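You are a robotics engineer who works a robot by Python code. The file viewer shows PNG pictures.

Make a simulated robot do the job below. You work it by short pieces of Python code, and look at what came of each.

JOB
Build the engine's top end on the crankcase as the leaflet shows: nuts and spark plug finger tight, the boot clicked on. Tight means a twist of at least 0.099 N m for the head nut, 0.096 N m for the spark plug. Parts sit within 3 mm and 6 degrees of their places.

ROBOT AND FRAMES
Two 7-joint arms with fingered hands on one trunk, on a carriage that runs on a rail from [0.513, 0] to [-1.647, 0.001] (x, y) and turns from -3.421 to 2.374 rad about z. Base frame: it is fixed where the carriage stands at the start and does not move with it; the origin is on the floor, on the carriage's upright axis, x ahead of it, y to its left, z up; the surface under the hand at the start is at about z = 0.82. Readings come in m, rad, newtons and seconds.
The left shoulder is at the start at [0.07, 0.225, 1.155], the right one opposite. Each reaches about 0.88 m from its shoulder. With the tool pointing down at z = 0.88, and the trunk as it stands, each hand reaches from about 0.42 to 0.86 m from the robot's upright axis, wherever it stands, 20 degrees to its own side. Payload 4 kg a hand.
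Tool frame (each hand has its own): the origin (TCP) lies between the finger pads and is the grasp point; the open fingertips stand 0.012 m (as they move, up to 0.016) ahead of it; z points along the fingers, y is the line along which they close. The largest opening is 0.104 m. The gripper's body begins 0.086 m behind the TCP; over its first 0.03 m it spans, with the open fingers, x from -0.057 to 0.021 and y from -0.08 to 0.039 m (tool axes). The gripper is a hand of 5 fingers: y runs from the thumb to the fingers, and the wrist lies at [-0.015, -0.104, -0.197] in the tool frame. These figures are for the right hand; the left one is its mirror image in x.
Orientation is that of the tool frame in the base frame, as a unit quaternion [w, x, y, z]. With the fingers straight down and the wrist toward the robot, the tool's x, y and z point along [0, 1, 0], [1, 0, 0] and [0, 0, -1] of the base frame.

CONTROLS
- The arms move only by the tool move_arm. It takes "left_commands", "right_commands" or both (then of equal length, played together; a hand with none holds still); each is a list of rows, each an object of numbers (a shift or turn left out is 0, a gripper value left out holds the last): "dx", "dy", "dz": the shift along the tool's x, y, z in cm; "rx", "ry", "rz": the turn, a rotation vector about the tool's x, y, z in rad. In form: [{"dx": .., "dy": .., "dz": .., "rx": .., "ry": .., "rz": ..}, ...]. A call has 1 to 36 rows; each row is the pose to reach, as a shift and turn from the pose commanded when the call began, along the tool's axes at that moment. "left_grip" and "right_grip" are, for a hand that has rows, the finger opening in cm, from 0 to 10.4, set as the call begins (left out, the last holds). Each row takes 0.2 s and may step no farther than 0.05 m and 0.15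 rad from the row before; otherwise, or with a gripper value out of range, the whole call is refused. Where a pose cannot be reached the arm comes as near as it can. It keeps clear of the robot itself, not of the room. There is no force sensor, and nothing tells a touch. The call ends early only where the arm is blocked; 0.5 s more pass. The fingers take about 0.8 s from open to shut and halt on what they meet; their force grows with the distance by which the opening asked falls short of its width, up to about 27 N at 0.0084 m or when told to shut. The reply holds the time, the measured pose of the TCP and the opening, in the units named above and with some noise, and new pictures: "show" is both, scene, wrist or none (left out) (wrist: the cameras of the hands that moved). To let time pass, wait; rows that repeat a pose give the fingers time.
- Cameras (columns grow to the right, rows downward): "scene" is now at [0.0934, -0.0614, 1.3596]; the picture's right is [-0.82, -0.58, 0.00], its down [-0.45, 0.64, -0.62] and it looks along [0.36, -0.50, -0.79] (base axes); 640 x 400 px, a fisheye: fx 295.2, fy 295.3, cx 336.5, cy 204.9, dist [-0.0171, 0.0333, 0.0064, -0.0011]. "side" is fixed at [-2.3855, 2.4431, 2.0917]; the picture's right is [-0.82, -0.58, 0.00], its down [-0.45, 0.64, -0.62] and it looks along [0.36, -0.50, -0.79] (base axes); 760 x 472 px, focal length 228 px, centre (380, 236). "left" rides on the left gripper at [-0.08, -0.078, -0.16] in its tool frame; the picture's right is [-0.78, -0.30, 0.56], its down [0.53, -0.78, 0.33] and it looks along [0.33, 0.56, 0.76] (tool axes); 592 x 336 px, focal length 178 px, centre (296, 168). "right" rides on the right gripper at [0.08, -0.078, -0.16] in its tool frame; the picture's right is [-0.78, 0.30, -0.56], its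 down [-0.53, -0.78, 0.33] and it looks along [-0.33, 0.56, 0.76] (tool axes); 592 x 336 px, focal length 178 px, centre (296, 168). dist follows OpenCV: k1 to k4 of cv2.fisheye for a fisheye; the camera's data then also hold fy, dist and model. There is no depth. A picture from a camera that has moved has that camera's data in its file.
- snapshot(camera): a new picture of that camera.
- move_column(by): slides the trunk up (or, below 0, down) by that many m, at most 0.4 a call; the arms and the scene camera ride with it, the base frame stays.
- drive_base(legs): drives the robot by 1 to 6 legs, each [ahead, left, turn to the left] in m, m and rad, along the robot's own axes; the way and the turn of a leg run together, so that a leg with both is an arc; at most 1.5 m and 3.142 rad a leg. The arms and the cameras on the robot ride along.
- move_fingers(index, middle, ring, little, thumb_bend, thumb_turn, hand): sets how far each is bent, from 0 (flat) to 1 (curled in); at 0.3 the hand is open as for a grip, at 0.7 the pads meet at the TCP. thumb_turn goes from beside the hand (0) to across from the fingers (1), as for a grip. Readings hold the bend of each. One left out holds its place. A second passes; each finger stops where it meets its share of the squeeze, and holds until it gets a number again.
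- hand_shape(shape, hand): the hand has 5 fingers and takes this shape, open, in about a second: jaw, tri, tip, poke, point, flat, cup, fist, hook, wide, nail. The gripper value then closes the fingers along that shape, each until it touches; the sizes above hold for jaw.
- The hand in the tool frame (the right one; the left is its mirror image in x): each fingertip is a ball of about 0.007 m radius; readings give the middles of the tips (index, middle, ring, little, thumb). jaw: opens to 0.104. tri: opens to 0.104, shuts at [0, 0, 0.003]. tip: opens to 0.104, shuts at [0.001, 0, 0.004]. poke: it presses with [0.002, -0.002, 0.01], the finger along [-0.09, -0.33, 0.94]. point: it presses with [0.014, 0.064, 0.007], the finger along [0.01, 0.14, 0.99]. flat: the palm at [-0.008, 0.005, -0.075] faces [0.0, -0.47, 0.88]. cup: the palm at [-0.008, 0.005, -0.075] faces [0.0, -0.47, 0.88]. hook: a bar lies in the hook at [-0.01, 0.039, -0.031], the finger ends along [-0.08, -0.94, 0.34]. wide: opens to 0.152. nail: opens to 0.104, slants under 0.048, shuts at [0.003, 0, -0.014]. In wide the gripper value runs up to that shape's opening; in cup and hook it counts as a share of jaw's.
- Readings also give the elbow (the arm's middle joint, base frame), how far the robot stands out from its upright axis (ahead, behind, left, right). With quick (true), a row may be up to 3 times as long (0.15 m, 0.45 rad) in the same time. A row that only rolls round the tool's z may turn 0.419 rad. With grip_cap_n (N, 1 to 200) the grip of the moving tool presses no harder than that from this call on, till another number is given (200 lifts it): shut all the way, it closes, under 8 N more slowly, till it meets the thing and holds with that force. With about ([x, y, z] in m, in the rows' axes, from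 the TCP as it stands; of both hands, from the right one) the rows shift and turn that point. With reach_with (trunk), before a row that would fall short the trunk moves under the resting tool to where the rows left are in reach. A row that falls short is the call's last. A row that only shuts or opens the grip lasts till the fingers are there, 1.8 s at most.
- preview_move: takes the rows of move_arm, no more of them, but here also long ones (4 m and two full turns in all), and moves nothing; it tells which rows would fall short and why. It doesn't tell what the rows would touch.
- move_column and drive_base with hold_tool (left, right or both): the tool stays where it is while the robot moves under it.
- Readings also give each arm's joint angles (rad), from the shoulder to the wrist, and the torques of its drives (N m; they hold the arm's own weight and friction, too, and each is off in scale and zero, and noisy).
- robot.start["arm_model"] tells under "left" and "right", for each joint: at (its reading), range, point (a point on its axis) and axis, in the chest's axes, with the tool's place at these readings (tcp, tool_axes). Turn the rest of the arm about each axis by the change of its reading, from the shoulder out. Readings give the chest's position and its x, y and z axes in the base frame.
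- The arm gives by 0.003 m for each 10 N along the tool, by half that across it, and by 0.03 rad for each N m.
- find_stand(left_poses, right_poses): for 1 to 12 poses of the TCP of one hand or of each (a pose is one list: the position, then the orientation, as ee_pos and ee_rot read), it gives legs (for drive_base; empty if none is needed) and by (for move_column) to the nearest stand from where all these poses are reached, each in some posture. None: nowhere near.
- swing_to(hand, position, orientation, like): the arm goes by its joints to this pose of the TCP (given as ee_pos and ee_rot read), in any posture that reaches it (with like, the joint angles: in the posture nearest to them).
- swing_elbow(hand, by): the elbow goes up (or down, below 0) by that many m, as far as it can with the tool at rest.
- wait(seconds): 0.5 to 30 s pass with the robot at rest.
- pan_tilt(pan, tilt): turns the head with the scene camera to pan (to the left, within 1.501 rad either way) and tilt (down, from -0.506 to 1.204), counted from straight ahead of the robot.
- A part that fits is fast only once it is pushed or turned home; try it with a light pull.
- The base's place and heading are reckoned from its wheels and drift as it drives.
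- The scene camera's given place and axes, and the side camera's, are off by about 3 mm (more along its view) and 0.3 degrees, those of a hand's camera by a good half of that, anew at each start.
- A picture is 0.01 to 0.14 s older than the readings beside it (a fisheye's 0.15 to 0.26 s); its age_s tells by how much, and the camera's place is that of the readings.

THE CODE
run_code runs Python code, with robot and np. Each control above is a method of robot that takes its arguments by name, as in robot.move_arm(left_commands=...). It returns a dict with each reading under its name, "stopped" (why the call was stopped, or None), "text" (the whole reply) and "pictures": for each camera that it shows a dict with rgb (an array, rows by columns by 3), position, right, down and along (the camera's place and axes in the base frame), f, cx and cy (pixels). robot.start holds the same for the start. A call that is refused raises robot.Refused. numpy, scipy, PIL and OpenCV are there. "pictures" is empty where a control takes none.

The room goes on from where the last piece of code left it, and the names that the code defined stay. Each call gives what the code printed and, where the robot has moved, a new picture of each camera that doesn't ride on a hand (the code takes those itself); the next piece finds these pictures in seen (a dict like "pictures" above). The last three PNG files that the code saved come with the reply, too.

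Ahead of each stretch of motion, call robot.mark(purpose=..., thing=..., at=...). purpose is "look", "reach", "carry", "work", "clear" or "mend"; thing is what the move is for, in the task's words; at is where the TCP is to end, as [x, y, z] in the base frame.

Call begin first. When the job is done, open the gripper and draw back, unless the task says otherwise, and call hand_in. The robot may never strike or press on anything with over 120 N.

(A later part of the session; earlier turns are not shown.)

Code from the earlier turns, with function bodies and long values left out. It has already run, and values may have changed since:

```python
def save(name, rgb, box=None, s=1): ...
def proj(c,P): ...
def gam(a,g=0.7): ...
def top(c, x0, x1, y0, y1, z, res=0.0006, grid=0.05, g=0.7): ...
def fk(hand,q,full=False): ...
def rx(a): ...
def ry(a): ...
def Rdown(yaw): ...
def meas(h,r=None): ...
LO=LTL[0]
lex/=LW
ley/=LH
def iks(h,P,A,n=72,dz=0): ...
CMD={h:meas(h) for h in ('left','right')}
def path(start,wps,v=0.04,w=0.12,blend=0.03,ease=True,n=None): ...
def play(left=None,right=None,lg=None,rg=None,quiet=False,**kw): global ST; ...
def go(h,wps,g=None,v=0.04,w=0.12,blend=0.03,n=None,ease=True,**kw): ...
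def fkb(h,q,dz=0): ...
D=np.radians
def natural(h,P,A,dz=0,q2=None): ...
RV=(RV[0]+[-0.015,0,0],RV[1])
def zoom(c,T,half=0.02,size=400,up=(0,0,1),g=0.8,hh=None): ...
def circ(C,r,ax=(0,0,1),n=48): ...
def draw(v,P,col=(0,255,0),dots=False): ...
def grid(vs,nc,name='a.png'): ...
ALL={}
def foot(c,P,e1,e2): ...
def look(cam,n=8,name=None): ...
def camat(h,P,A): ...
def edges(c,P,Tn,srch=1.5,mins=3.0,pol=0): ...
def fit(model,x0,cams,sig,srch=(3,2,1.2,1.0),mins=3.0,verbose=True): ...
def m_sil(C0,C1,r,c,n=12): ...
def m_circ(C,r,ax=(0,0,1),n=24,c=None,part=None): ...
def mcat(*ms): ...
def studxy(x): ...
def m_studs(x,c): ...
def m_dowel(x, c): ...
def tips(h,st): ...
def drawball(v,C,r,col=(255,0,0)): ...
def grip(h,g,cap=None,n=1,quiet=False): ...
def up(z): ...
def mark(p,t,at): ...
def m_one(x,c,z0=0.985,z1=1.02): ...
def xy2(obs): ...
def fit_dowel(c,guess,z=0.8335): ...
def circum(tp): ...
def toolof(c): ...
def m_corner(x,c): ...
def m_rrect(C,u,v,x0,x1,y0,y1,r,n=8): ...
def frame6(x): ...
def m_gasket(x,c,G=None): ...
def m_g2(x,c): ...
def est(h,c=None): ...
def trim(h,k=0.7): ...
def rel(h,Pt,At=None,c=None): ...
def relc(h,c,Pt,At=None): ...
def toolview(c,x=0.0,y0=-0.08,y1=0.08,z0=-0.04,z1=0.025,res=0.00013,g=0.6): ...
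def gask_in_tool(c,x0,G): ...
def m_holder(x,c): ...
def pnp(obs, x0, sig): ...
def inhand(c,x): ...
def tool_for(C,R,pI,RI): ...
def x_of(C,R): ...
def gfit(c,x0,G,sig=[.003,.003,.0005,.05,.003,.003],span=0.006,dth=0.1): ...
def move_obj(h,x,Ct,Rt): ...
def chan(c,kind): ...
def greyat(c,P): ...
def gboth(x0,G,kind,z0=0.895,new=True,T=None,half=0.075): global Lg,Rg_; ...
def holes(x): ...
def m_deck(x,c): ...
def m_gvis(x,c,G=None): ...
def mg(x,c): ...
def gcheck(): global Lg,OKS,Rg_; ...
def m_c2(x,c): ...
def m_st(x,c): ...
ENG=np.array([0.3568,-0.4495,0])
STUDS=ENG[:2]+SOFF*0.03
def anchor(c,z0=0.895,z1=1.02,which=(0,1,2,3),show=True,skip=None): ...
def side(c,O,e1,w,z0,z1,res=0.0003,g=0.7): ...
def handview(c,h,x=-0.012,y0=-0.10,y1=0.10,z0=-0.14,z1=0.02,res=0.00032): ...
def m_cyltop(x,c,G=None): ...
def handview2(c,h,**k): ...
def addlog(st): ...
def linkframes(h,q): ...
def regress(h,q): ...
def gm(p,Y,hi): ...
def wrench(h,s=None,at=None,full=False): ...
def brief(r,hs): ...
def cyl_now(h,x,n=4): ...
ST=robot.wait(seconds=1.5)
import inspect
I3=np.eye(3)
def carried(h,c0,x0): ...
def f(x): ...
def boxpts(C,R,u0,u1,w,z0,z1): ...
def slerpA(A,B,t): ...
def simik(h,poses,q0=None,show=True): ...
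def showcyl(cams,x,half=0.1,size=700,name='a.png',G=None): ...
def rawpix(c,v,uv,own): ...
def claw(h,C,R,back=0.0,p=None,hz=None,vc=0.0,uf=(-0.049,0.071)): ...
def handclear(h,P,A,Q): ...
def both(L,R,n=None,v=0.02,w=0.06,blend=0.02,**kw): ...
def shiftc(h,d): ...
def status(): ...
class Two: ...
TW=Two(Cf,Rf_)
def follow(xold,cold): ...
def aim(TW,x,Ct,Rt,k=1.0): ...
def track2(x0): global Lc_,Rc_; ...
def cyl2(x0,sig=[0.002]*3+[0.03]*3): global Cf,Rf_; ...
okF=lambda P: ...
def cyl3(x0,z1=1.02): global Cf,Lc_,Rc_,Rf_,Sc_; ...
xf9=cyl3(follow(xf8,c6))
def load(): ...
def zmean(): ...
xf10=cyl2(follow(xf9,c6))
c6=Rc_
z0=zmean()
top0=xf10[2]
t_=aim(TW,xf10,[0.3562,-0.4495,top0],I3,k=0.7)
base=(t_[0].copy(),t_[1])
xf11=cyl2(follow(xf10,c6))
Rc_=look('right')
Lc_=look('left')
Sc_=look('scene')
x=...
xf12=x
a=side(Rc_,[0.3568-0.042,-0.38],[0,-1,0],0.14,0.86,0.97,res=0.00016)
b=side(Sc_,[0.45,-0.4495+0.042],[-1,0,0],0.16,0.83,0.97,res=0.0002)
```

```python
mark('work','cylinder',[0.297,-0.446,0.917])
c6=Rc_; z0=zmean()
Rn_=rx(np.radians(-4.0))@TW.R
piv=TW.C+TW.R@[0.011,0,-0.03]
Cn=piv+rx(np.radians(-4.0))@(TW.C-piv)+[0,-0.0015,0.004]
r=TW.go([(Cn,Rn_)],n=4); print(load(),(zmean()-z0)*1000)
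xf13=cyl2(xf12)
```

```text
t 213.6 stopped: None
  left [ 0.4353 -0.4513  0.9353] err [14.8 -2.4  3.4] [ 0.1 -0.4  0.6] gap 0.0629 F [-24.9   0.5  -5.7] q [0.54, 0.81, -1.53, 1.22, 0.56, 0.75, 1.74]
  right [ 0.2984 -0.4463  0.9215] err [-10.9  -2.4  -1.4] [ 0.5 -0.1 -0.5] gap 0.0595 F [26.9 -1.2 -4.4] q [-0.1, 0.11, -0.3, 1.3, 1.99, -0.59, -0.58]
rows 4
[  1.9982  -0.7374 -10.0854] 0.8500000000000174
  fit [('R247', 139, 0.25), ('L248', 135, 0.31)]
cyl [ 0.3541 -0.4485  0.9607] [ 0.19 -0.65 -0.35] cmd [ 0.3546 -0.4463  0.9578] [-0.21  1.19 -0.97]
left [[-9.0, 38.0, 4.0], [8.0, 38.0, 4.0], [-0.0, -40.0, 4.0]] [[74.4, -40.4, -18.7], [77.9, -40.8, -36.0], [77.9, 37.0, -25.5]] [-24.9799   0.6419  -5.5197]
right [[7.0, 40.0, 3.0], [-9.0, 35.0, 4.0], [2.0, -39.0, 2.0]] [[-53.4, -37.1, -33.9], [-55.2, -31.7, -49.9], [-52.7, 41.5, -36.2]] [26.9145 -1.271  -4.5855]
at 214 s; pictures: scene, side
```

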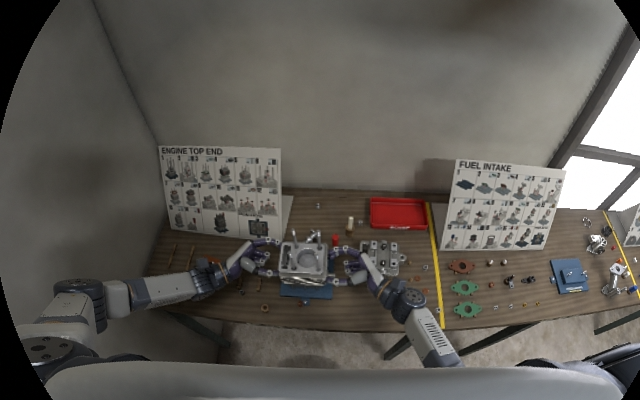

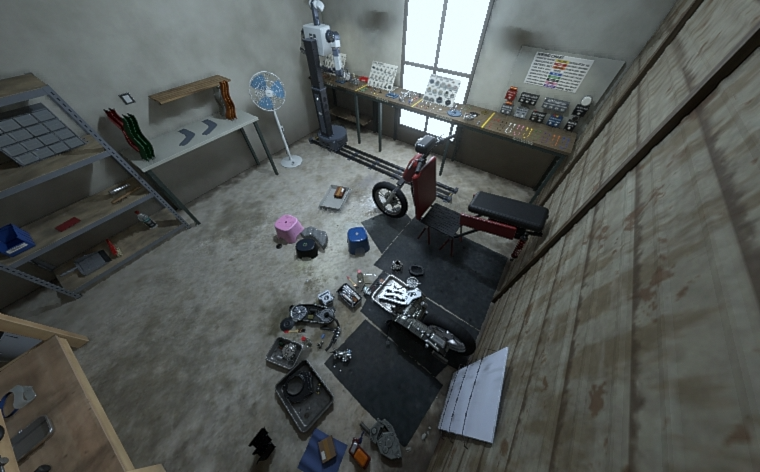

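```python
C0_=TW.C.copy()+[0,0,0.002]; R0_=TW.R.copy(); z0=zmean()
for d in ([0,-0.005,0],[-0.0035,0,0],[0,0.005,0],[0.0035,0,0]):
    l,r_=TW.plan([(C0_+d,R0_)],n=2); res=play(left=l,right=r_,quiet=True); (TW.C,TW.R),_,_=TW.nxt
    F=load(); print(d,F,round((zmean()-z0)*1000,1))
    if F[2]>4: break
xf14=cyl2(xf13)
```

```text
[0, -0.005, 0] [-1.6883 -4.2935 -8.8805] 2.4
[-0.0035, 0, 0] [-8.8621  2.9972 -5.921 ] 1.3
[0, 0.005, 0] [-0.1319  3.7512 -7.2504] 2.0
[0.0035, 0, 0] [ 5.5157  1.0178 -8.1733] 1.1
  fit [('R249', 141, 0.23), ('L250', 129, 0.31)]
cyl [ 0.3535 -0.4504  0.9544] [ 0.25 -0.06  0.24] cmd [ 0.3581 -0.4463  0.9598] [-0.21  1.19 -0.97]
left [[-8.0, 36.0, 4.0], [9.0, 35.0, 5.0], [1.0, -35.0, 3.0]] [[78.9, -39.0, -13.5], [81.3, -37.2, -29.8], [82.5, 32.0, -20.7]] [-25.2754   2.4084  -3.8726]
right [[9.0, 39.0, 4.0], [-9.0, 38.0, 4.0], [-1.0, -38.0, 4.0]] [[-51.8, -34.9, -22.8], [-55.0, -33.5, -39.9], [-50.2, 42.6, -30.7]] [30.8292 -1.4059 -4.2767]
at 218 s; pictures: scene, side
```

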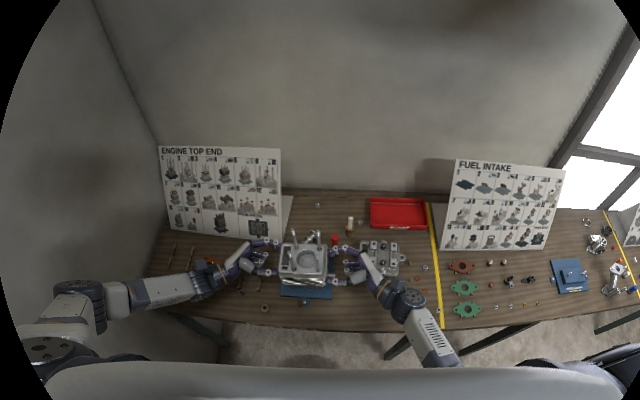

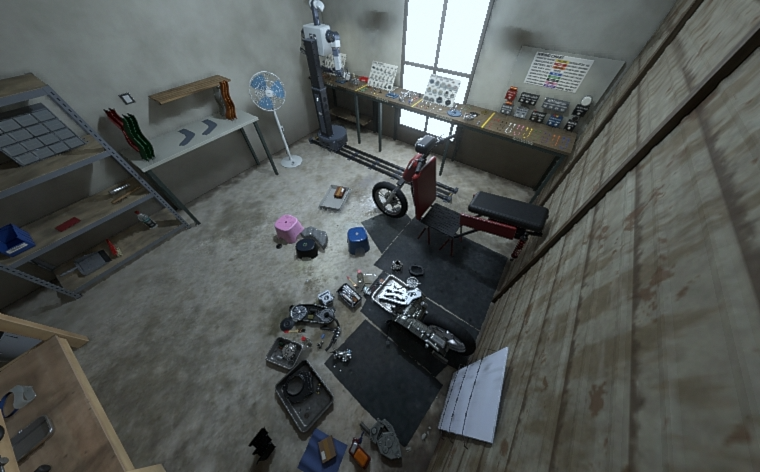

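```python
Rc_=look('right'); Lc_=look('left'); Sc_=look('scene')
for c in (Rc_,Lc_,Sc_): anchor(c,0.965,1.02,(0,1,2,3),skip=okF)
for cs in ([Rc_],[Lc_],[Sc_],[Rc_,Lc_,Sc_]):
    x=fit(m_cyltop,xf14,cs,[0.002]*3+[0.03]*3,srch=(2,1.5,1,1),verbose=False); C,R=frame6(x); print([c['cam'] for c in cs],x[:3],np.degrees(x[3:]).round(2))
xcyl=x
save('a.png',side(Rc_,[0.3568-0.042,-0.38],[0,-1,0],0.14,0.86,0.97,res=0.0002))
top(Sc_,-0.05,0.92,-0.78,-0.29,0.83,res=0.00065).save('b.png')
save('c.png',gam(Lc_['rgb']),s=2)
```

```text
anchor R251 5 127 [ 1.3 -0.8  0.4 -0.7 -0.3  1.2]
  anchor L252 18 153 [ 0.3  1.  -0.4  1.4 -0.2  0.7]
  anchor S253 57 149 [-1.1  0.4 -0.1  0.3 -0.9  1.5]
['right'] [ 0.3557 -0.4511  0.9545] [ 0.51 -0.27  0.05]
['left'] [ 0.3573 -0.4489  0.9554] [0.47 0.39 0.07]
['scene'] [ 0.3571 -0.4496  0.9534] [ 0.29 -1.7  -0.83]
['right', 'left', 'scene'] [ 0.3561 -0.4498  0.9547] [ 0.86 -0.01  0.02]
at 218 s; pictures: a.png, b.png, c.png
```

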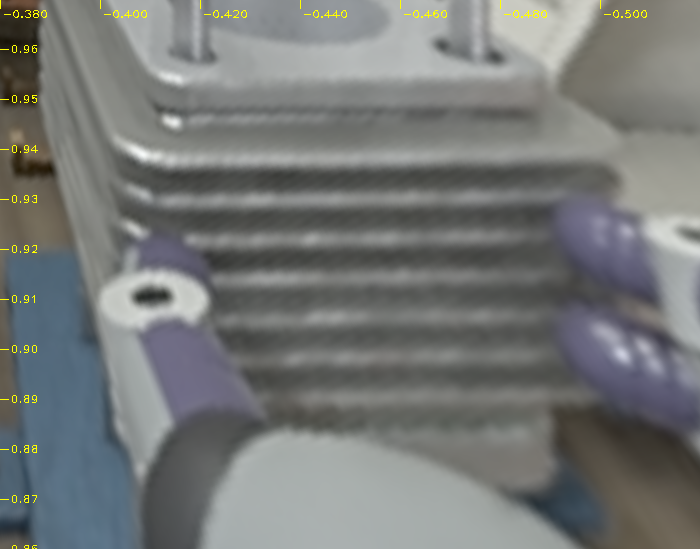

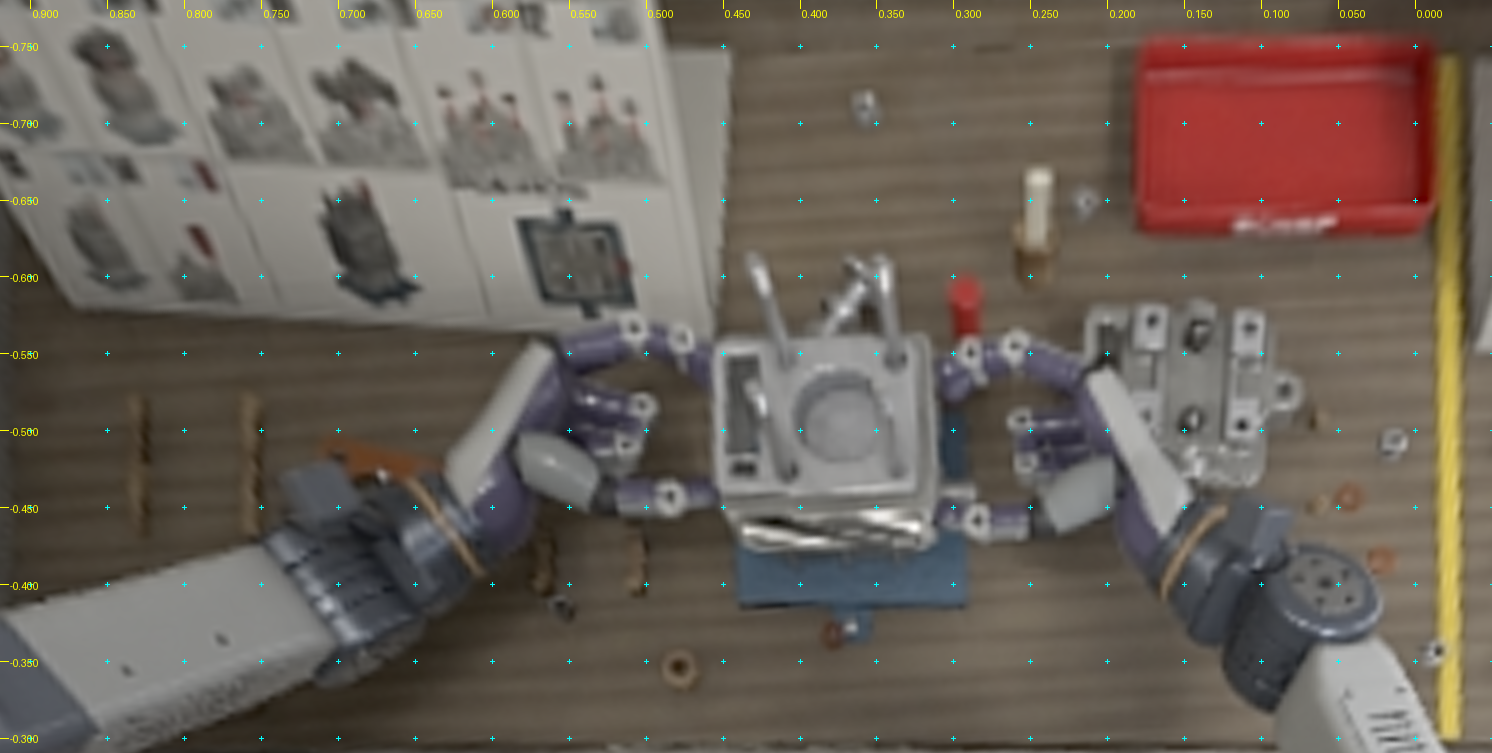

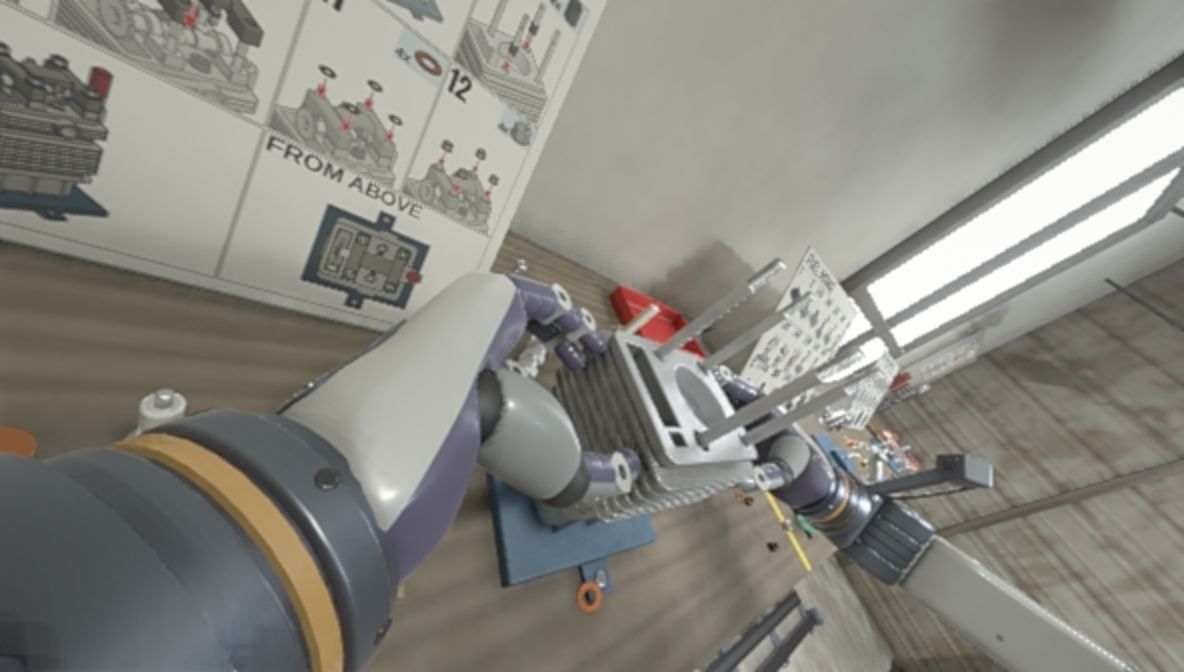

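```python
Gd=np.array([0.243,-0.61,0.875])
cands=[]
for nme,c in ALL.items():
    try:
        uv=proj(c,Gd); H,W_=c['rgb'].shape[:2]
        if 5<uv[0]<W_-5 and 5<uv[1]<H-5 and (Gd-c['position'])@c['along']>0: cands.append((round(np.linalg.norm(Gd-c['position']),3),nme))
    except Exception as e: pass
print(sorted(cands)[:40])
sel=['R210','R213','R216','R219','R251','L252','S253','L243']
grid([zoom(ALL[n],Gd,0.035,330,hh=0.06) for n in sel],4,'a.png')
print(LO,lex,ley)
save('b.png',gam(ALL['L235']['rgb']),box=(70,10,260,140),s=6)
```

```text
[(np.float64(0.282), 'R224'), (np.float64(0.283), 'R221'), (np.float64(0.29), 'R226'), (np.float64(0.29), 'R228'), (np.float64(0.298), 'R242'), (np.float64(0.298), 'R244'), (np.float64(0.299), 'R251'), (np.float64(0.3), 'R247'), (np.float64(0.3), 'R249'), (np.float64(0.307), 'R230'), (np.float64(0.308), 'R219'), (np.float64(0.332), 'R240'), (np.float64(0.337), 'R124'), (np.float64(0.337), 'R126'), (np.float64(0.337), 'R129'), (np.float64(0.337), 'R133'), (np.float64(0.337), 'R136'), (np.float64(0.337), 'R139'), (np.float64(0.337), 'R142'), (np.float64(0.337), 'R146'), (np.float64(0.337), 'R148'), (np.float64(0.337), 'R157'), (np.float64(0.337), 'R181'), (np.float64(0.337), 'R183'), (np.float64(0.338), 'R121'), (np.float64(0.338), 'R131'), (np.float64(0.338), 'R144'), (np.float64(0.338), 'R167'), (np.float64(0.338), 'R169'), (np.float64(0.338), 'R171'), (np.float64(0.338), 'R173'), (np.float64(0.338), 'R175'), (np.float64(0.338), 'R177'), (np.float64(0.338), 'R179'), (np.float64(0.338), 'R186'), (np.float64(0.338), 'R188'), (np.float64(0.338), 'R190'), (np.float64(0.338), 'R192'), (np.float64(0.338), 'R5'), (np.float64(0.342), 'R205')]
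[ 0.8674 -0.7347  1.0902] [-0.9981  0.0611  0.    ] [ 0.03    0.49   -0.8712]
at 218 s; pictures: a.png, b.png
```

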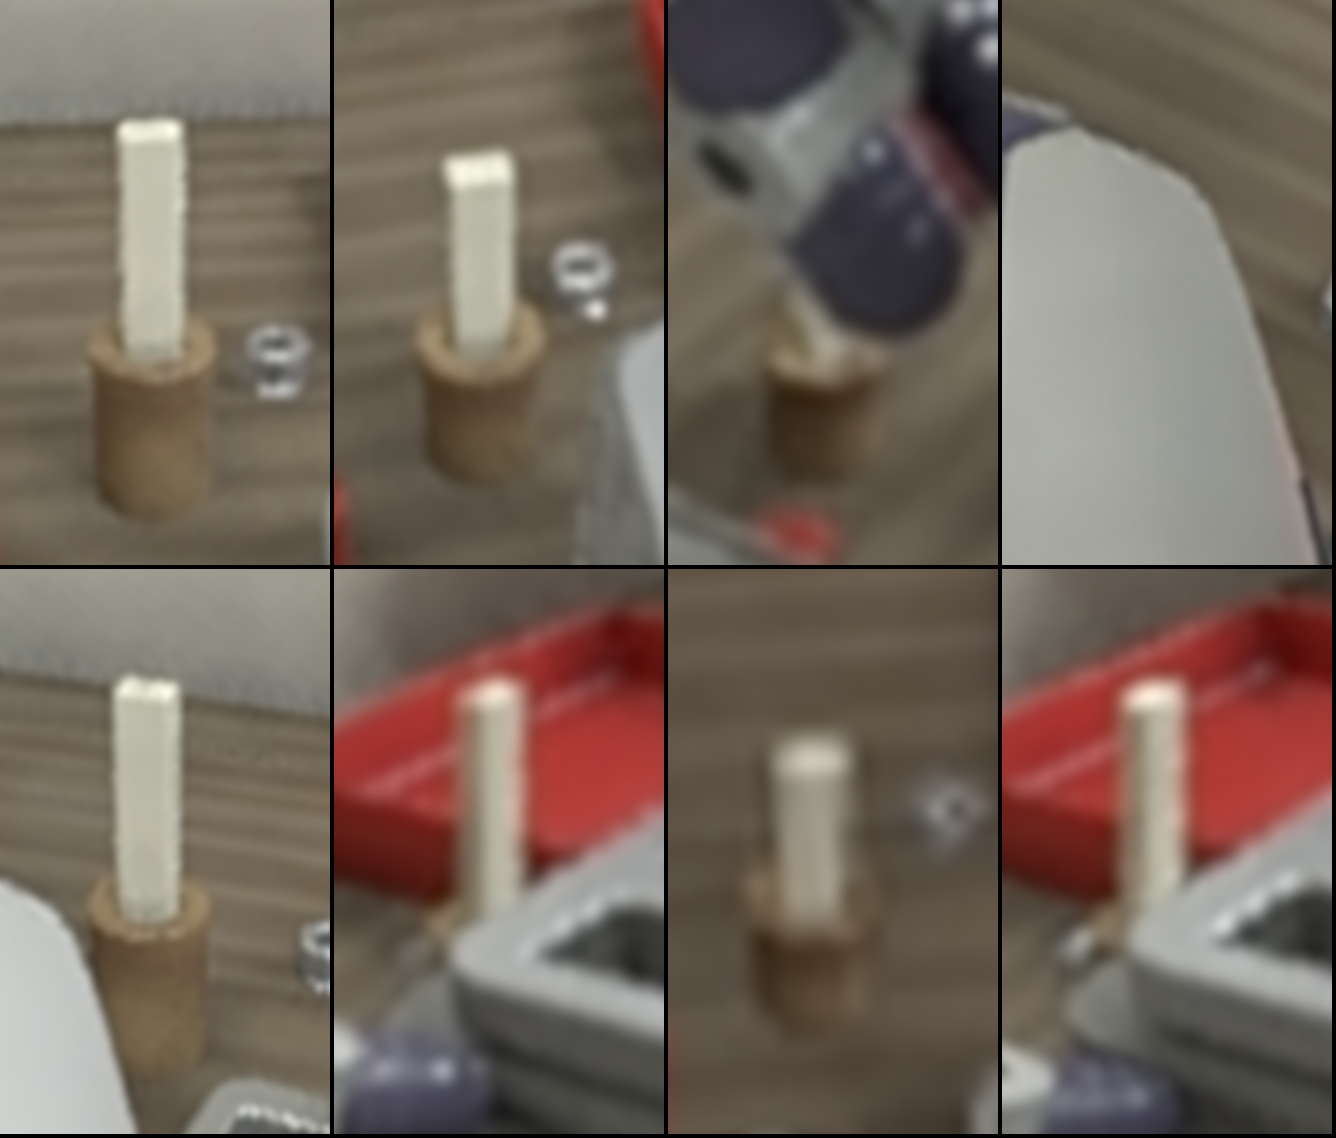

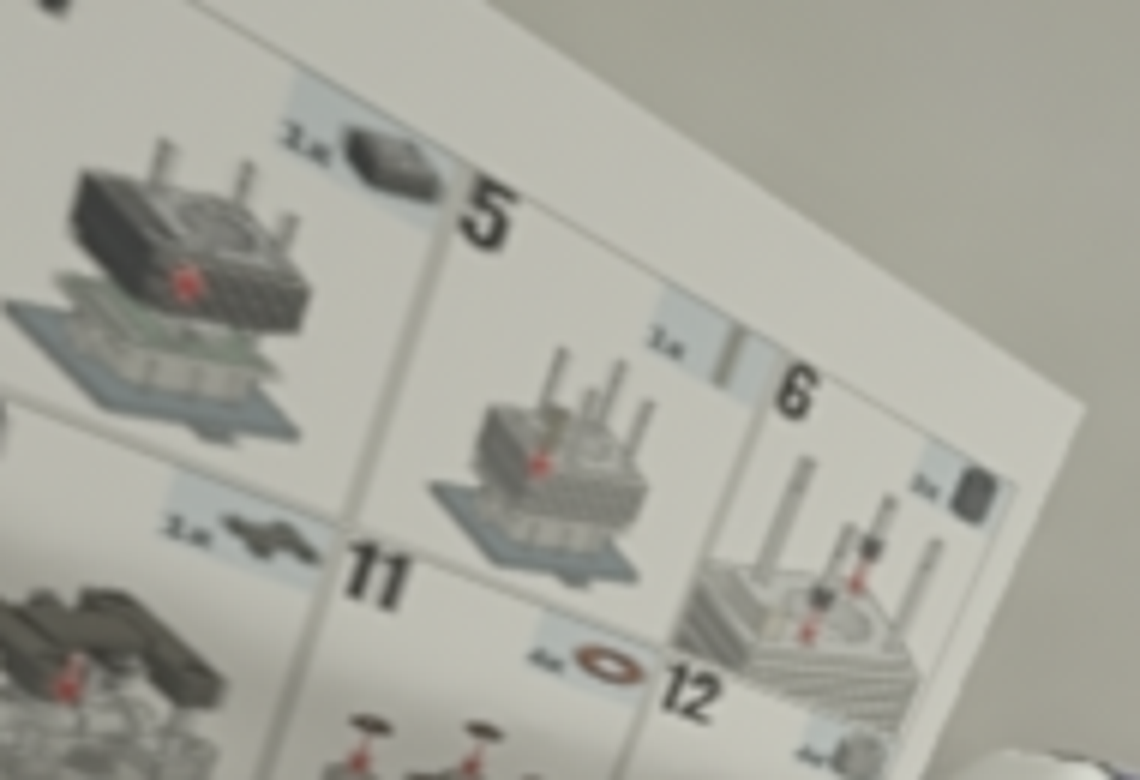

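```python
def m_box(C,R,a,b,h0,h1,c,n=12,topface=True):
    """box |u|<a,|v|<b, from h0 to h1 along n below the top centre C: silhouette edges and top outline"""
    u,v,w=R.T; cor=[C+i*a*u+j*b*v for i,j in((1,1),(-1,1),(-1,-1),(1,-1))]
    s=np.cross(w,C-c['position']); k=[(p-C)@s for p in cor]; P=[];T=[]
    for i in (int(np.argmax(k)),int(np.argmin(k))):
        for t in np.linspace(h0,h1,n): P.append(cor[i]-t*w); T.append(w)
    if topface:
        for i in range(4):
            d=cor[(i+1)%4]-cor[i]
            for t in (0.3,0.5,0.7): P.append(cor[i]+t*d); T.append(d/np.linalg.norm(d))
    return np.array(P),np.array(T)
def m_guide8(x,c): C,R=frame6(x); return m_box(C,R,x[6],x[7],0.004,0.04,c)
cs=[ALL[n] for n in ['R210','R213','R251','L252','S253','L243','R124','R181']]
xg=np.array([0.2445,-0.607,0.913,0,0,0,0.0065,0.0035])
xg=fit(m_guide8,xg,cs,[.004,.004,.004,.3,.05,.05,.002,.002],srch=(3,2,1.5,1,1)); print(xg[:3],np.degrees(xg[3:6]),xg[6:])
vs=[]
for c in cs:
    v=zoom(c,xg[:3]-[0,0,0.03],0.03,330,hh=0.05); draw(v,m_guide8(xg,c)[0],dots=True); draw(v,circ([xg[0],xg[1],0.821],0.013),(255,0,0),True); draw(v,circ([xg[0],xg[1],0.858],0.013),(255,0,0),True); vs.append(v)
grid(vs,4,'a.png')
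```

```text
fit [('R210', 36, 0.2), ('R213', 36, 0.48), ('R251', 34, 0.15), ('L252', 36, 0.36), ('S253', 36, 0.42), ('L243', 34, 0.18), ('R124', 36, 0.27), ('R181', 33, 0.08)]
[ 0.2464 -0.6079  0.9121] [25.2444  0.1649  0.416 ] [0.0064 0.003 ]
at 218 s; pictures: a.png
```

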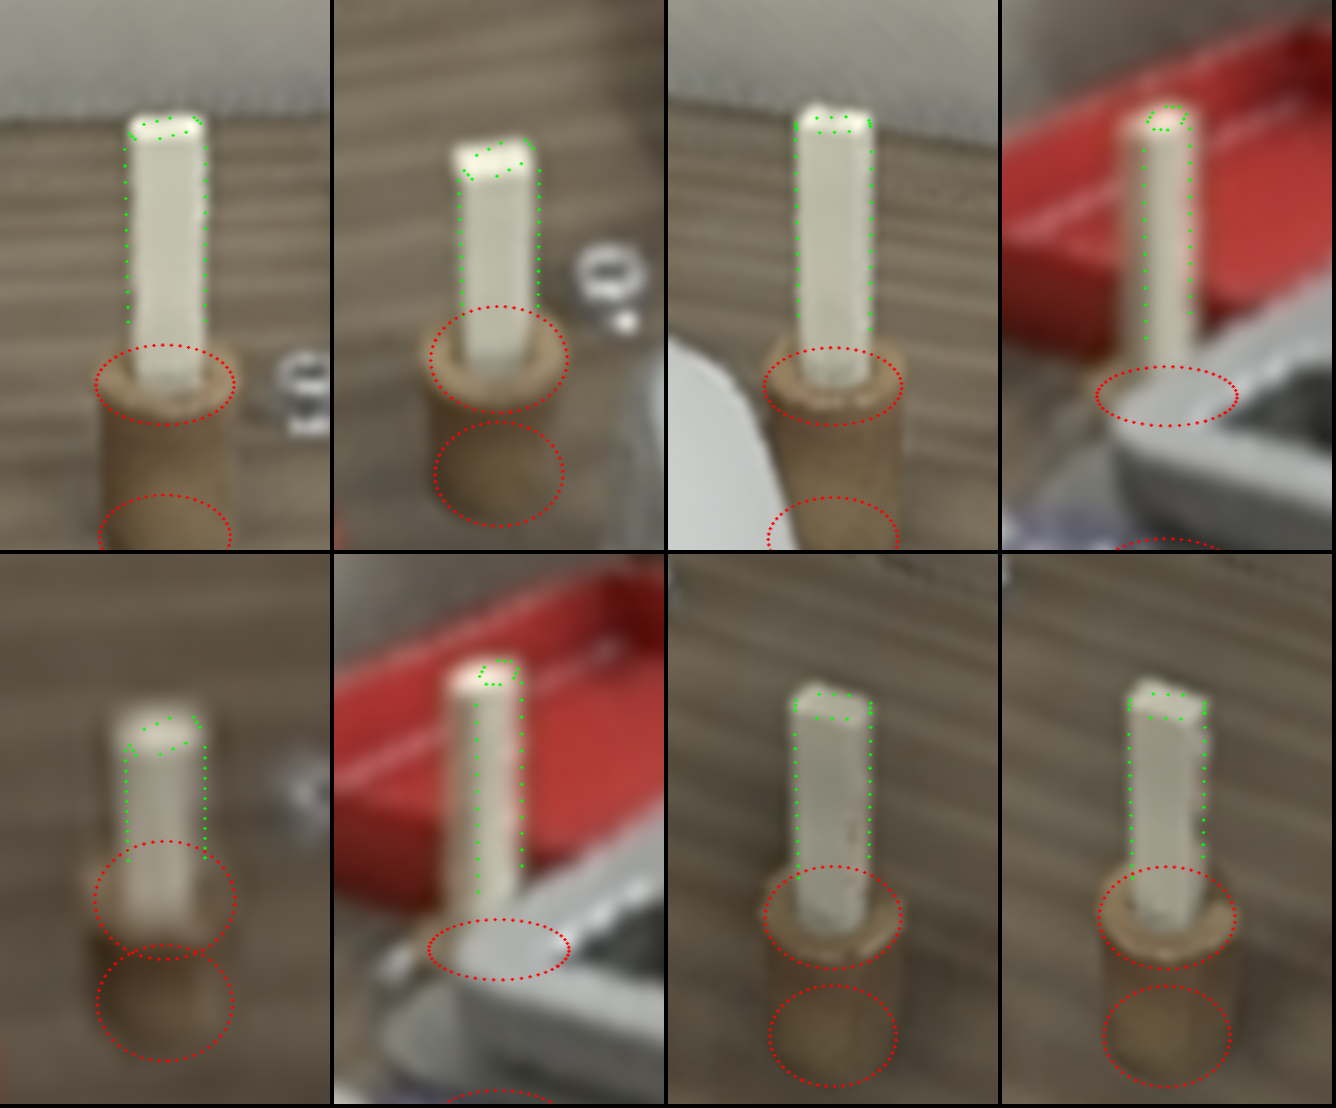

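```python
xg=np.array([0.2464,-0.6105,0.9115,np.radians(3),0,0,0.0062,0.0035])
xg=fit(m_guide8,xg,cs,[.002,.002,.002,.2,.03,.03,.001,.001],srch=(1.2,1,1)); print(xg[:3],np.degrees(xg[3:6]),xg[6:])
vs=[]
for c in cs:
    v=zoom(c,xg[:3]-[0,0,0.02],0.02,330,hh=0.03); draw(v,m_guide8(xg,c)[0],dots=True); vs.append(v)
grid(vs,4,'a.png')
for h in ('left','right'):
    for yaw in (-90,-120):
        for tilt in (0,15):
            A=ry(np.radians(tilt))@Rdown(np.radians(yaw)) if abs(Rdown(np.radians(-90))[0,0]-1)<0.01 else ry(np.radians(tilt))@Rdown(yaw)
            o=natural(h,[0.2464,-0.61,0.90],A); print(h,yaw,tilt,len(o),o[len(o)//2] if len(o) else None)
print(Rdown(-90),Rdown(np.radians(-90)))
```

```text
fit [('R210', 36, 0.4), ('R213', 36, 0.15), ('R251', 36, 0.16), ('L252', 36, 0.11), ('S253', 36, 0.33), ('L243', 35, 0.61), ('R124', 36, 0.41), ('R181', 34, 0.14)]
[ 0.2467 -0.609   0.9118] [-1.9865 -0.7379 -0.1268] [0.0059 0.0037]
Traceback (most recent call last):
  File "code123", line 12, in <module>
    o=natural(h,[0.2464,-0.61,0.90],A); print(h,yaw,tilt,len(o),o[len(o)//2] if len(o) else None)
  File "code17", line 3, in natural
    o=iks(h,P,A,dz=dz)
  File "code7", line 25, in iks
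    c,Rc=stand_now(); c=c+[0,0,dz]; o=ik_all(h,Rc.T@(np.asarray(P)-c),Rc.T@A,n)
                                      ~~~~~~^^^^^^^^^^^^^^^^^^^^^^^^^^^^^^^^^^^
  File "code4", line 28, in ik_all
    Rw=(Rs@R4).T@A@A0[h].T
                   ~~^^^
IndexError: only integers, slices (`:`), ellipsis (`...`), numpy.newaxis (`None`) and integer or boolean arrays are valid indices
at 218 s; pictures: a.png
```

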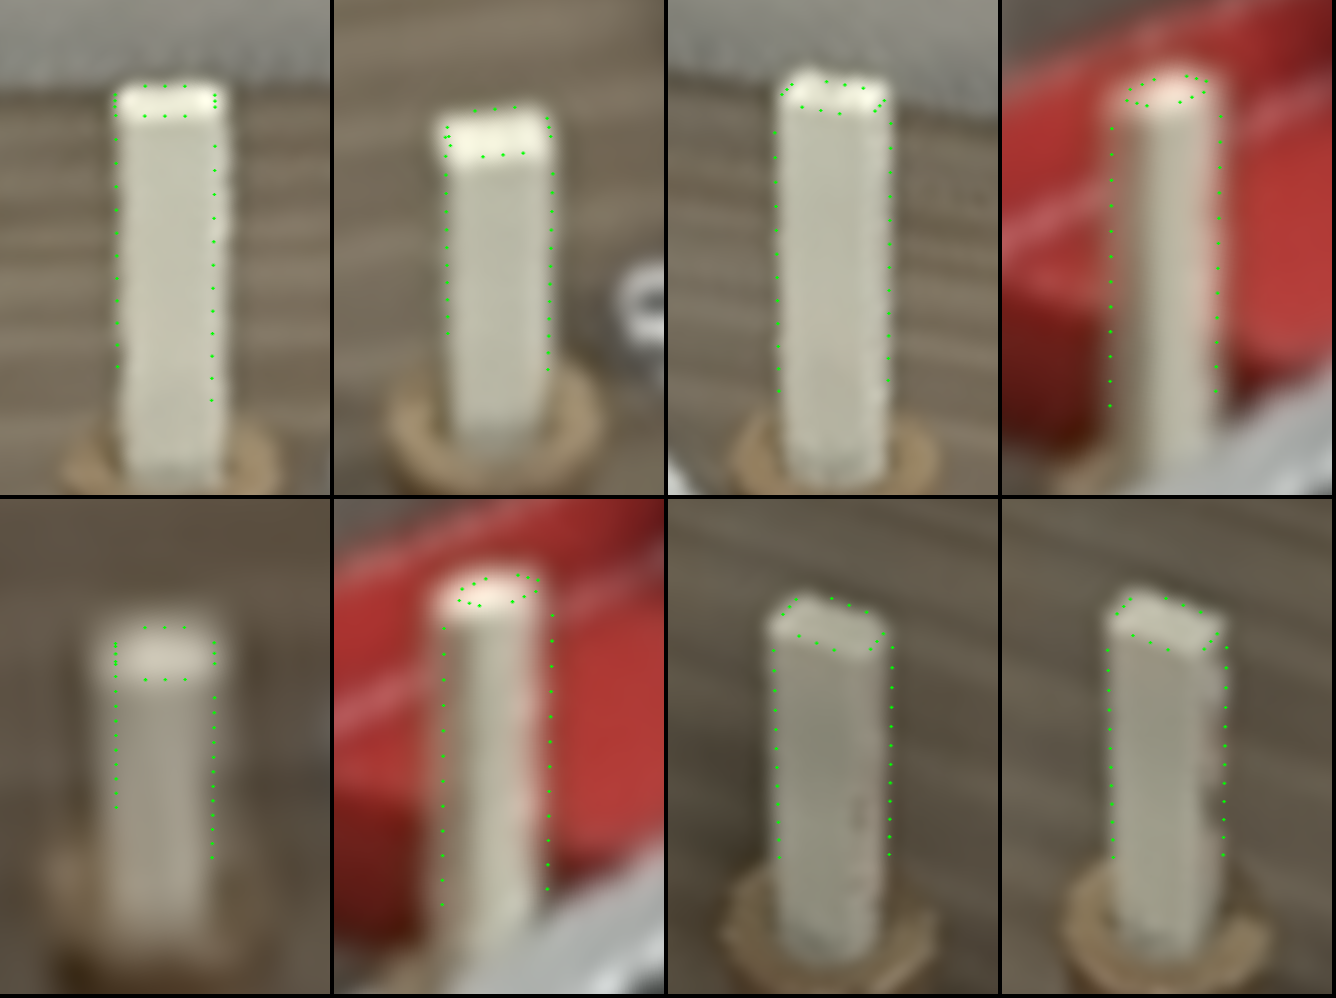

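```python
import types,dis
used={}
for n_,f_ in list(globals().items()):
    if isinstance(f_,types.FunctionType):
        def gl(co):
            s_={i.argval for i in dis.get_instructions(co) if i.opname=='LOAD_GLOBAL'}
            for k in co.co_consts:
                if isinstance(k,types.CodeType): s_|=gl(k)
            return s_
        for g_ in gl(f_.__code__):
            if g_ in globals() and not isinstance(globals()[g_],(types.FunctionType,types.ModuleType,type)): used.setdefault(g_,[]).append(n_)
print({k:v[:3] for k,v in used.items()})
```

```text
{'robot': ['snap', 'play', 'prev'], 'AM': ['fk', 'linkframes'], 'RNG': ['ik_all'], 'WR': ['ik_all'], 'A0': ['ik_all'], 'ST': ['meas', 'stand_now', 'look'], 'CAMT': ['camat', 'viewpose', 'toolof'], 'CURSTAND': ['camat', 'look', 'BA'], 'LO': ['viewcost', 'viewres', 'simswing'], 'ley': ['viewcost', 'viewres', 'leaf'], 'lex': ['viewcost', 'viewres', 'leaf'], 'handpts': ['viewcost', 'viewres', 'simswing'], 'ln': ['viewcost', 'viewres', 'simswing'], 'obs': ['f'], 'CMD': ['rows_of', 'brief', 'play'], 'ALL': ['look'], 'CAL': ['setpose', 'BA'], 'STD': ['setpose', 'BA'], 'F0': ['setpose'], 'D': ['m_circ'], 'SOFF': ['studxy', 'm_gasket', 'm_holder'], 'GD': ['m_gasket'], 'keys': ['m_g2'], 'STUDS': ['anchor', 'gboth', 'holes'], 'GOODF': ['anchor'], 'sg6': ['gboth', 'cyl_now'], 'ZT': ['gboth', 'holes', 'm_st'], 'ENG': ['gboth', 'm_deck', 'm_gvis'], 'Lg': ['gboth', 'gcheck'], 'Rg_': ['gboth', 'gcheck'], 'ey': ['m_deck'], 'ex': ['m_deck'], 'GG': ['m_gvis', 'mg'], 'OKS': ['mg'], 'x0': ['gcheck'], 'ck': ['m_c2'], 'OKs': ['m_st'], 'CD': ['m_cyltop'], 'LOG': ['addlog'], 'Z0': ['regress'], 'GP': ['wrench'], 'Rf_': ['status'], 'Cf': ['status'], 'TW': ['cyl2'], 'Rc_': ['cyl2', 'track2', 'cyl3'], 'Lc_': ['cyl2', 'track2', 'cyl3'], 'Sc_':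 ['cyl3']}
at 218 s; pictures: none, as the robot has not moved
```

```python
A0={h:fk(h,np.zeros(7))[1] for h in ('left','right')}
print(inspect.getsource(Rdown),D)
o=iks('left',*meas('left')); print(np.abs(o[:,:7]-ST['left_joint angles']).max(1).min())
rad=np.radians
def RD(yaw,tilt=0,tx=0): return rx(rad(tx))@ry(rad(tilt))@Rdown(yaw*D if np.isscalar(D) and D<1 else yaw)
print(RD(-90))
POCK=np.array([0.3568+0.0541,-0.4495+0.029,0.9545])
for nm,P in (('guide',[0.2467,-0.609,0.902]),('over',[0.41,-0.42,1.06]),('in',[0.41,-0.42,0.985])):
    for tilt in (0,15,30):
        o=iks('left',P,RD(-90,tilt),n=24); o=o[(np.abs(o[:,2])<2.0)&(o[:,0]>-0.8)&(np.abs(o[:,4])<2.0)]
        print(nm,tilt); print(o[np.argsort(-o[:,10])[:2]])
```

```text
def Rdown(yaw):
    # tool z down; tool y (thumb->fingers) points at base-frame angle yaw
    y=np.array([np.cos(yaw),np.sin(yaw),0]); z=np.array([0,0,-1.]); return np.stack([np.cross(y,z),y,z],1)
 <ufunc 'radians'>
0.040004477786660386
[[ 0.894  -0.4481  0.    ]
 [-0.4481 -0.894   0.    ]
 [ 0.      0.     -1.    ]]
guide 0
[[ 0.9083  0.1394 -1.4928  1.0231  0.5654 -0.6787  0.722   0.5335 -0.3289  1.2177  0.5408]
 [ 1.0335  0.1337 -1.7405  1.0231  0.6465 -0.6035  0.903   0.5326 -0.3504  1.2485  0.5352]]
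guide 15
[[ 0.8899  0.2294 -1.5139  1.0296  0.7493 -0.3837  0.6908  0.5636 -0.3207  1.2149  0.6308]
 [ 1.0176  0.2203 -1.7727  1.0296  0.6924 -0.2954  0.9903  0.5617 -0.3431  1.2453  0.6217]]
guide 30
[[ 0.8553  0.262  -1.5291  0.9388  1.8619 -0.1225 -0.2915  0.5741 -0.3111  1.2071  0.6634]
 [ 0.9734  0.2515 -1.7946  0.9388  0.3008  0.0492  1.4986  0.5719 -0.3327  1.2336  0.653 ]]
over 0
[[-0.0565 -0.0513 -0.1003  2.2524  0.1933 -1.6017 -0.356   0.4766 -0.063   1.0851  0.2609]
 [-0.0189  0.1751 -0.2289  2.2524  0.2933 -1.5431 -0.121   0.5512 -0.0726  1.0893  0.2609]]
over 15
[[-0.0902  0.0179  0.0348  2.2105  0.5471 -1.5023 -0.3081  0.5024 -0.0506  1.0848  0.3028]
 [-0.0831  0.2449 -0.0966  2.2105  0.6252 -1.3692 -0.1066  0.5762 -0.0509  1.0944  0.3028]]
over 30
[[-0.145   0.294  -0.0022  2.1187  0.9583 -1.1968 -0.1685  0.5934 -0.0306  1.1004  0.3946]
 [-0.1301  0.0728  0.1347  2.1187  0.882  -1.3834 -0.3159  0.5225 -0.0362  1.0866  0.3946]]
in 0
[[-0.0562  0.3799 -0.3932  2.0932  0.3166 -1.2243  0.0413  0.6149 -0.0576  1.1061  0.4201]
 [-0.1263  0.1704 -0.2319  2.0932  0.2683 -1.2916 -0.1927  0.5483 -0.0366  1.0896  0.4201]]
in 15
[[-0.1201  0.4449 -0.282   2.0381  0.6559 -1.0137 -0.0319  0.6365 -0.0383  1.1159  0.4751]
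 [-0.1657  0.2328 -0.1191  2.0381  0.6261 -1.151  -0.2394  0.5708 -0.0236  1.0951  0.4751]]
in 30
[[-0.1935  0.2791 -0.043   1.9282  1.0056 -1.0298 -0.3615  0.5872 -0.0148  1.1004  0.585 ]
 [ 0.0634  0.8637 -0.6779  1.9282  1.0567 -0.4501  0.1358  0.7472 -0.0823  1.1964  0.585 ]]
at 218 s; pictures: none, as the robot has not moved
```

```python
def RD(yaw,tilt=0,tx=0): return rx(rad(tx))@ry(rad(tilt))@Rdown(rad(yaw))
print(RV, ALL['R181']['position'], ALL['R181']['st']['right_joint angles'])
c=ALL['R181']; v=zoom(c,[0.39,-0.44,0.99],0.09,600); draw(v,m_cyltop(xcyl,c)[0],dots=True); draw(v,np.linspace(POCK,POCK+[0,0,0.09],10),(255,0,0)); grid([v],1,'a.png')
PG=np.array([0.2467,-0.609,0.9058]); AG=RD(-92,5)
AL0=CMD['left'][1]
wl=[(CMD['left'][0]+[0.04,0,0.012],AL0),(np.array([0.475,-0.47,1.03]),slerpA(AL0,AG,0.35)),(np.array([0.43,-0.52,1.085]),slerpA(AL0,AG,0.7)),(np.array([0.30,-0.59,1.06]),AG),(PG+[0,0,0.04],AG)]
pl=path(CMD['left'],wl,v=0.04,w=0.12); o=simik('left',pl+[(PG,AG)])
def armclear(h,q,Q):
    T_,A_,P_=fkb(h,q); a,b=P_[3],P_[5]; t=np.clip((Q-a)@(b-a)/((b-a)@(b-a)),0,1); return min(np.linalg.norm(Q-a-t*(b-a))-0.045,handclear(h,T_,A_,Q))
print([round(1000*min(armclear('left',q[:7],np.r_[s_,1.046]) for s_ in STUDS)) for q in o])
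```

```text
(array([ 0.2033, -0.5634,  1.0368]), array([[ 0.6243,  0.6572,  0.4223],
       [ 0.78  , -0.4948, -0.3831],
       [-0.0428,  0.5686, -0.8215]])) [ 0.135  -0.406   1.1207] [0.302, 0.56, -0.428, 1.904, 1.086, -0.705, -0.459]
[[ 0.5476  0.8344 -1.5392  1.2279  0.5412  0.7716  1.7643  0.739  -0.1796  1.2181]
 [ 0.6399  1.0061 -1.5482  1.4638  0.5047  0.548   1.7471  0.7766 -0.1702  1.2662]
 [ 0.8201  1.1386 -1.6061  1.7253  0.4241  0.2076  1.7719  0.8003 -0.1671  1.3154]
 [ 1.1862  1.122  -1.868   1.8877  0.3999 -0.1247  1.82    0.7992 -0.2008  1.3582]
 [ 1.4561  0.9857 -2.0216  1.9621  0.5401 -0.4456  1.7421  0.7766 -0.2516  1.3935]
 [ 1.5098  0.7007 -2.0204  1.8754  0.6068 -0.7291  1.7461  0.7112 -0.3241  1.4001]
 [ 1.516   0.3808 -2.0298  1.6556  0.7148 -0.9062  1.7024  0.6174 -0.3785  1.3988]
 [ 1.3931  0.2066 -2.0487  1.4137  0.6777 -0.872   1.7057  0.5604 -0.3888  1.3567]
 [ 1.2783  0.0887 -2.064   1.194   0.6464 -0.7963  1.6996  0.5205 -0.3838  1.3181]] [ 1.1944  0.0437 -2.0822  1.0619  0.6049 -0.7283  1.7063  0.505  -0.3744  1.291 ]
[130, 137, 130, 126, 126, 124, 121, 124, 130, 127, 111, 108, 107, 90, 69, 56, 51, 27]
at 218 s; pictures: a.png
```

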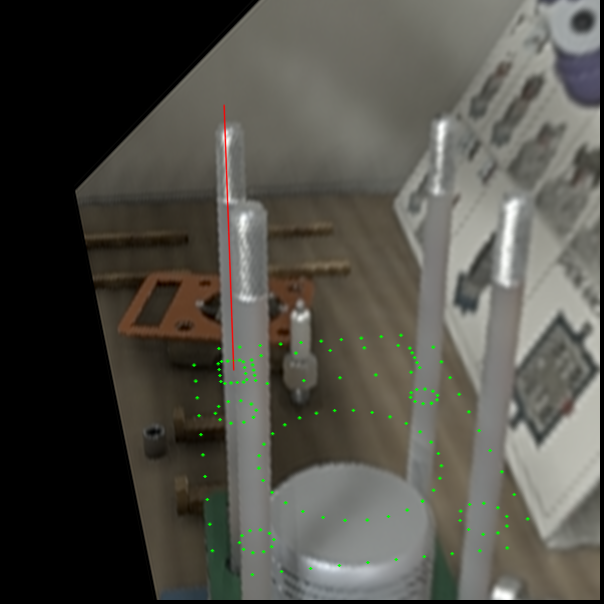

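```python
AR0=CMD['right'][1]
RW=(np.array([0.232,-0.385,0.975]),RD(-90,-78))
wr=[(CMD['right'][0]+[-0.04,0,0.012],AR0),(np.array([0.245,-0.42,0.96]),RW[1]),RW]
pr=path(CMD['right'],wr,n=9,v=0.02); 
pl=path(CMD['left'],wl,v=0.04,w=0.12)
print([round(np.linalg.norm(a[0]-b[0])*1000) for a,b in zip([CMD['left']]+pl,pl)],[round(np.linalg.norm(a[0]-b[0])*1000) for a,b in zip([CMD['right']]+pr,pr)])
pl=[shiftc('left',[0.007,0,0.002])]+path(shiftc('left',[0.007,0,0.002]),wl,v=0.04,w=0.12)
mark('reach','chain guide',PG)
r=play(left=pl,right=pr)
L1=look('left'); R1=look('right')
anchor(L1,0.965,1.02,(),skip=okF)
def m_guide(x,c,h1=0.04,h0=0.004): C,R=frame6(x); return m_box(C,R,0.006,0.0036,h0,h1,c)
xg6=fit(m_guide,xg[:6],[L1],[.002,.002,.0005,.1,.01,.01],srch=(2,1.5,1)); print(xg6[:3],np.degrees(xg6[3:]),toolof(L1)[0])
v=zoom(L1,xg6[:3],0.05,600); draw(v,m_guide(xg6,L1)[0],dots=True); v2=zoom(R1,[0.39,-0.44,0.99],0.09,600); draw(v2,m_cyltop(xcyl,R1)[0],dots=True); grid([v,v2],2,'a.png')
```

```text
[19, 26, 22, 22, 22, 21, 22, 22, 23, 29, 38, 39, 37, 35, 39, 39, 19] [8, 15, 15, 15, 15, 15, 15, 16, 8]
t 222.3 stopped: None
  left [ 0.2445 -0.6089  0.9468] err [-2.2  0.1  1. ] [-0.   0.2  0.2] gap 0.0593 F [0.3 0.6 0.4] q [1.25, 0.09, -2.02, 1.19, 0.63, -0.82, 1.67]
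  right [ 0.2328 -0.3866  0.9732] err [ 0.8 -1.6 -1.8] [-0.3 -0.3 -0.1] gap 0.0637 F [-1.6  1.4  0.4] q [-0.32, 0.33, -0.28, 1.67, 1.97, -0.57, -0.44]
  anchor L254 2 0 [ 0.2  1.1  0.3  1.  -0.5  0.7]
  fit [('L254', 35, 0.08)]
[ 0.247  -0.6093  0.9118] [-5.9632 -0.7484 -0.1837] [ 0.2442 -0.6092  0.9469]
at 222 s; pictures: scene, side, a.png
```

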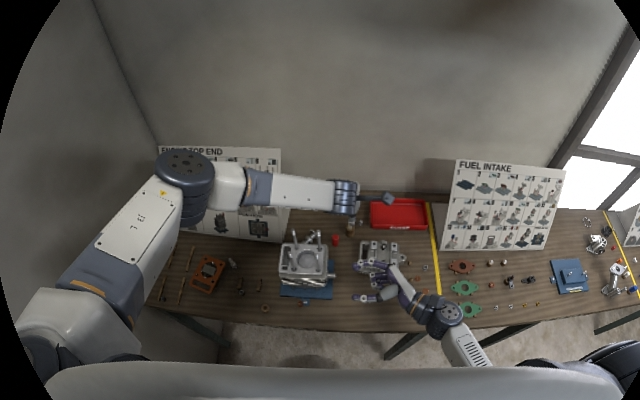

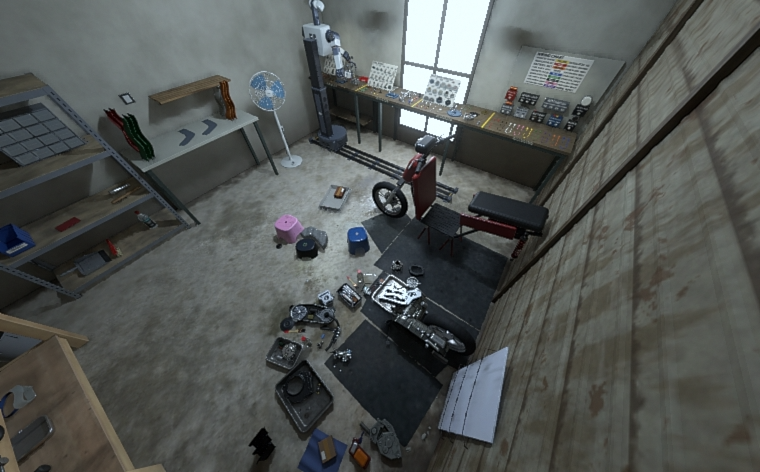

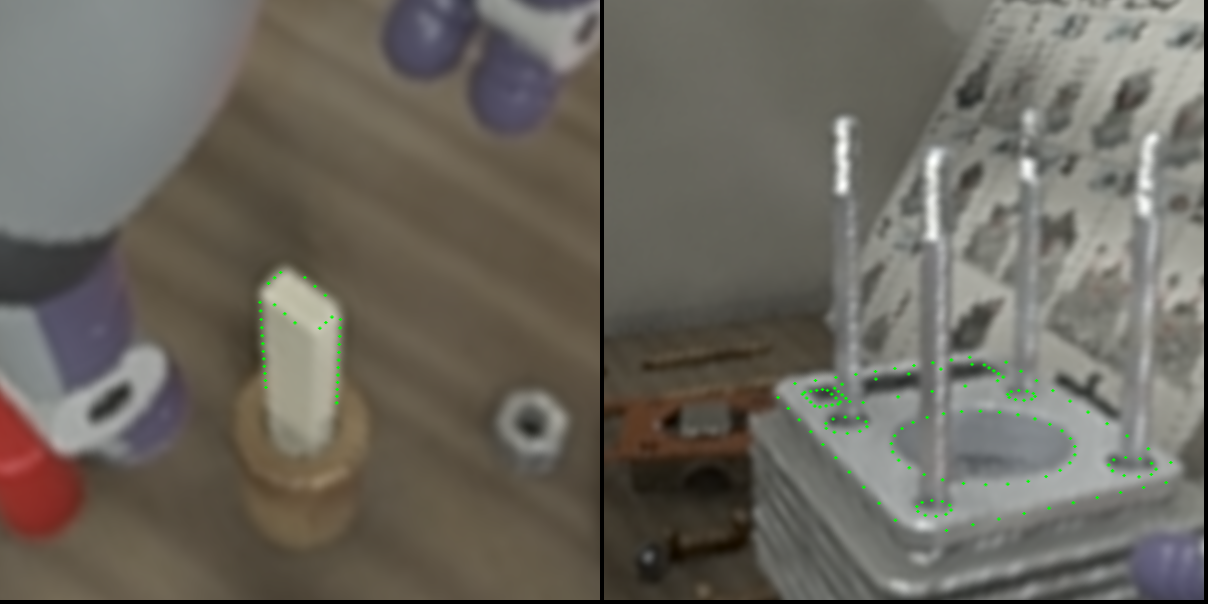

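```python
AG=RD(-94,5); PG=np.array([0.247,-0.6088,0.9058])
r=go('left',[relc('left',L1,PG,AG)],g=2.4,n=4,grip_cap_n=8)
La=look('left',4); xa=fit(m_guide,xg6,[La],[.002,.002,.0005,.1,.01,.01],srch=(2,1.5,1)); print('before',inhand(La,xa)[0]*1000)
r=grip('left',0,8)
Lb=look('left',4); 
grid([zoom(La,PG,0.03,500),zoom(Lb,PG,0.03,500)],2,'a.png'); print(ST['left_fingertips'])
```

```text
t 223.6 stopped: None
  left [ 0.2483 -0.607   0.904 ] err [-1.2  1.6 -0.7] [-0.2  0.1 -0.2] gap 0.0245 F [0.2 1.  0.5] q [1.17, 0.06, -2.05, 1.06, 0.57, -0.71, 1.66]
  fit [('L256', 35, 0.09)]
before [-2.575   2.0249 -8.7109]
t 225.0 stopped: None
  left [ 0.2485 -0.6071  0.9041] err [-1.   1.5 -0.6] [-0.3  0.1 -0. ] gap 0.0012 F [-0.5 -0.  -0.6] q [1.17, 0.06, -2.05, 1.06, 0.57, -0.71, 1.66]
   tips [[-0.0089, 0.0041, 0.0038], [0.0093, 0.0084, 0.0044], [0.0253, -0.0069, -0.0578], [0.036, -0.0078, -0.0635], [-0.0007, -0.0071, 0.0019]]
[[-0.0089, 0.0041, 0.0038], [0.0093, 0.0084, 0.0044], [0.0253, -0.0069, -0.0578], [0.036, -0.0078, -0.0635], [-0.0007, -0.0071, 0.0019]]
at 225 s; pictures: scene, side, a.png
```

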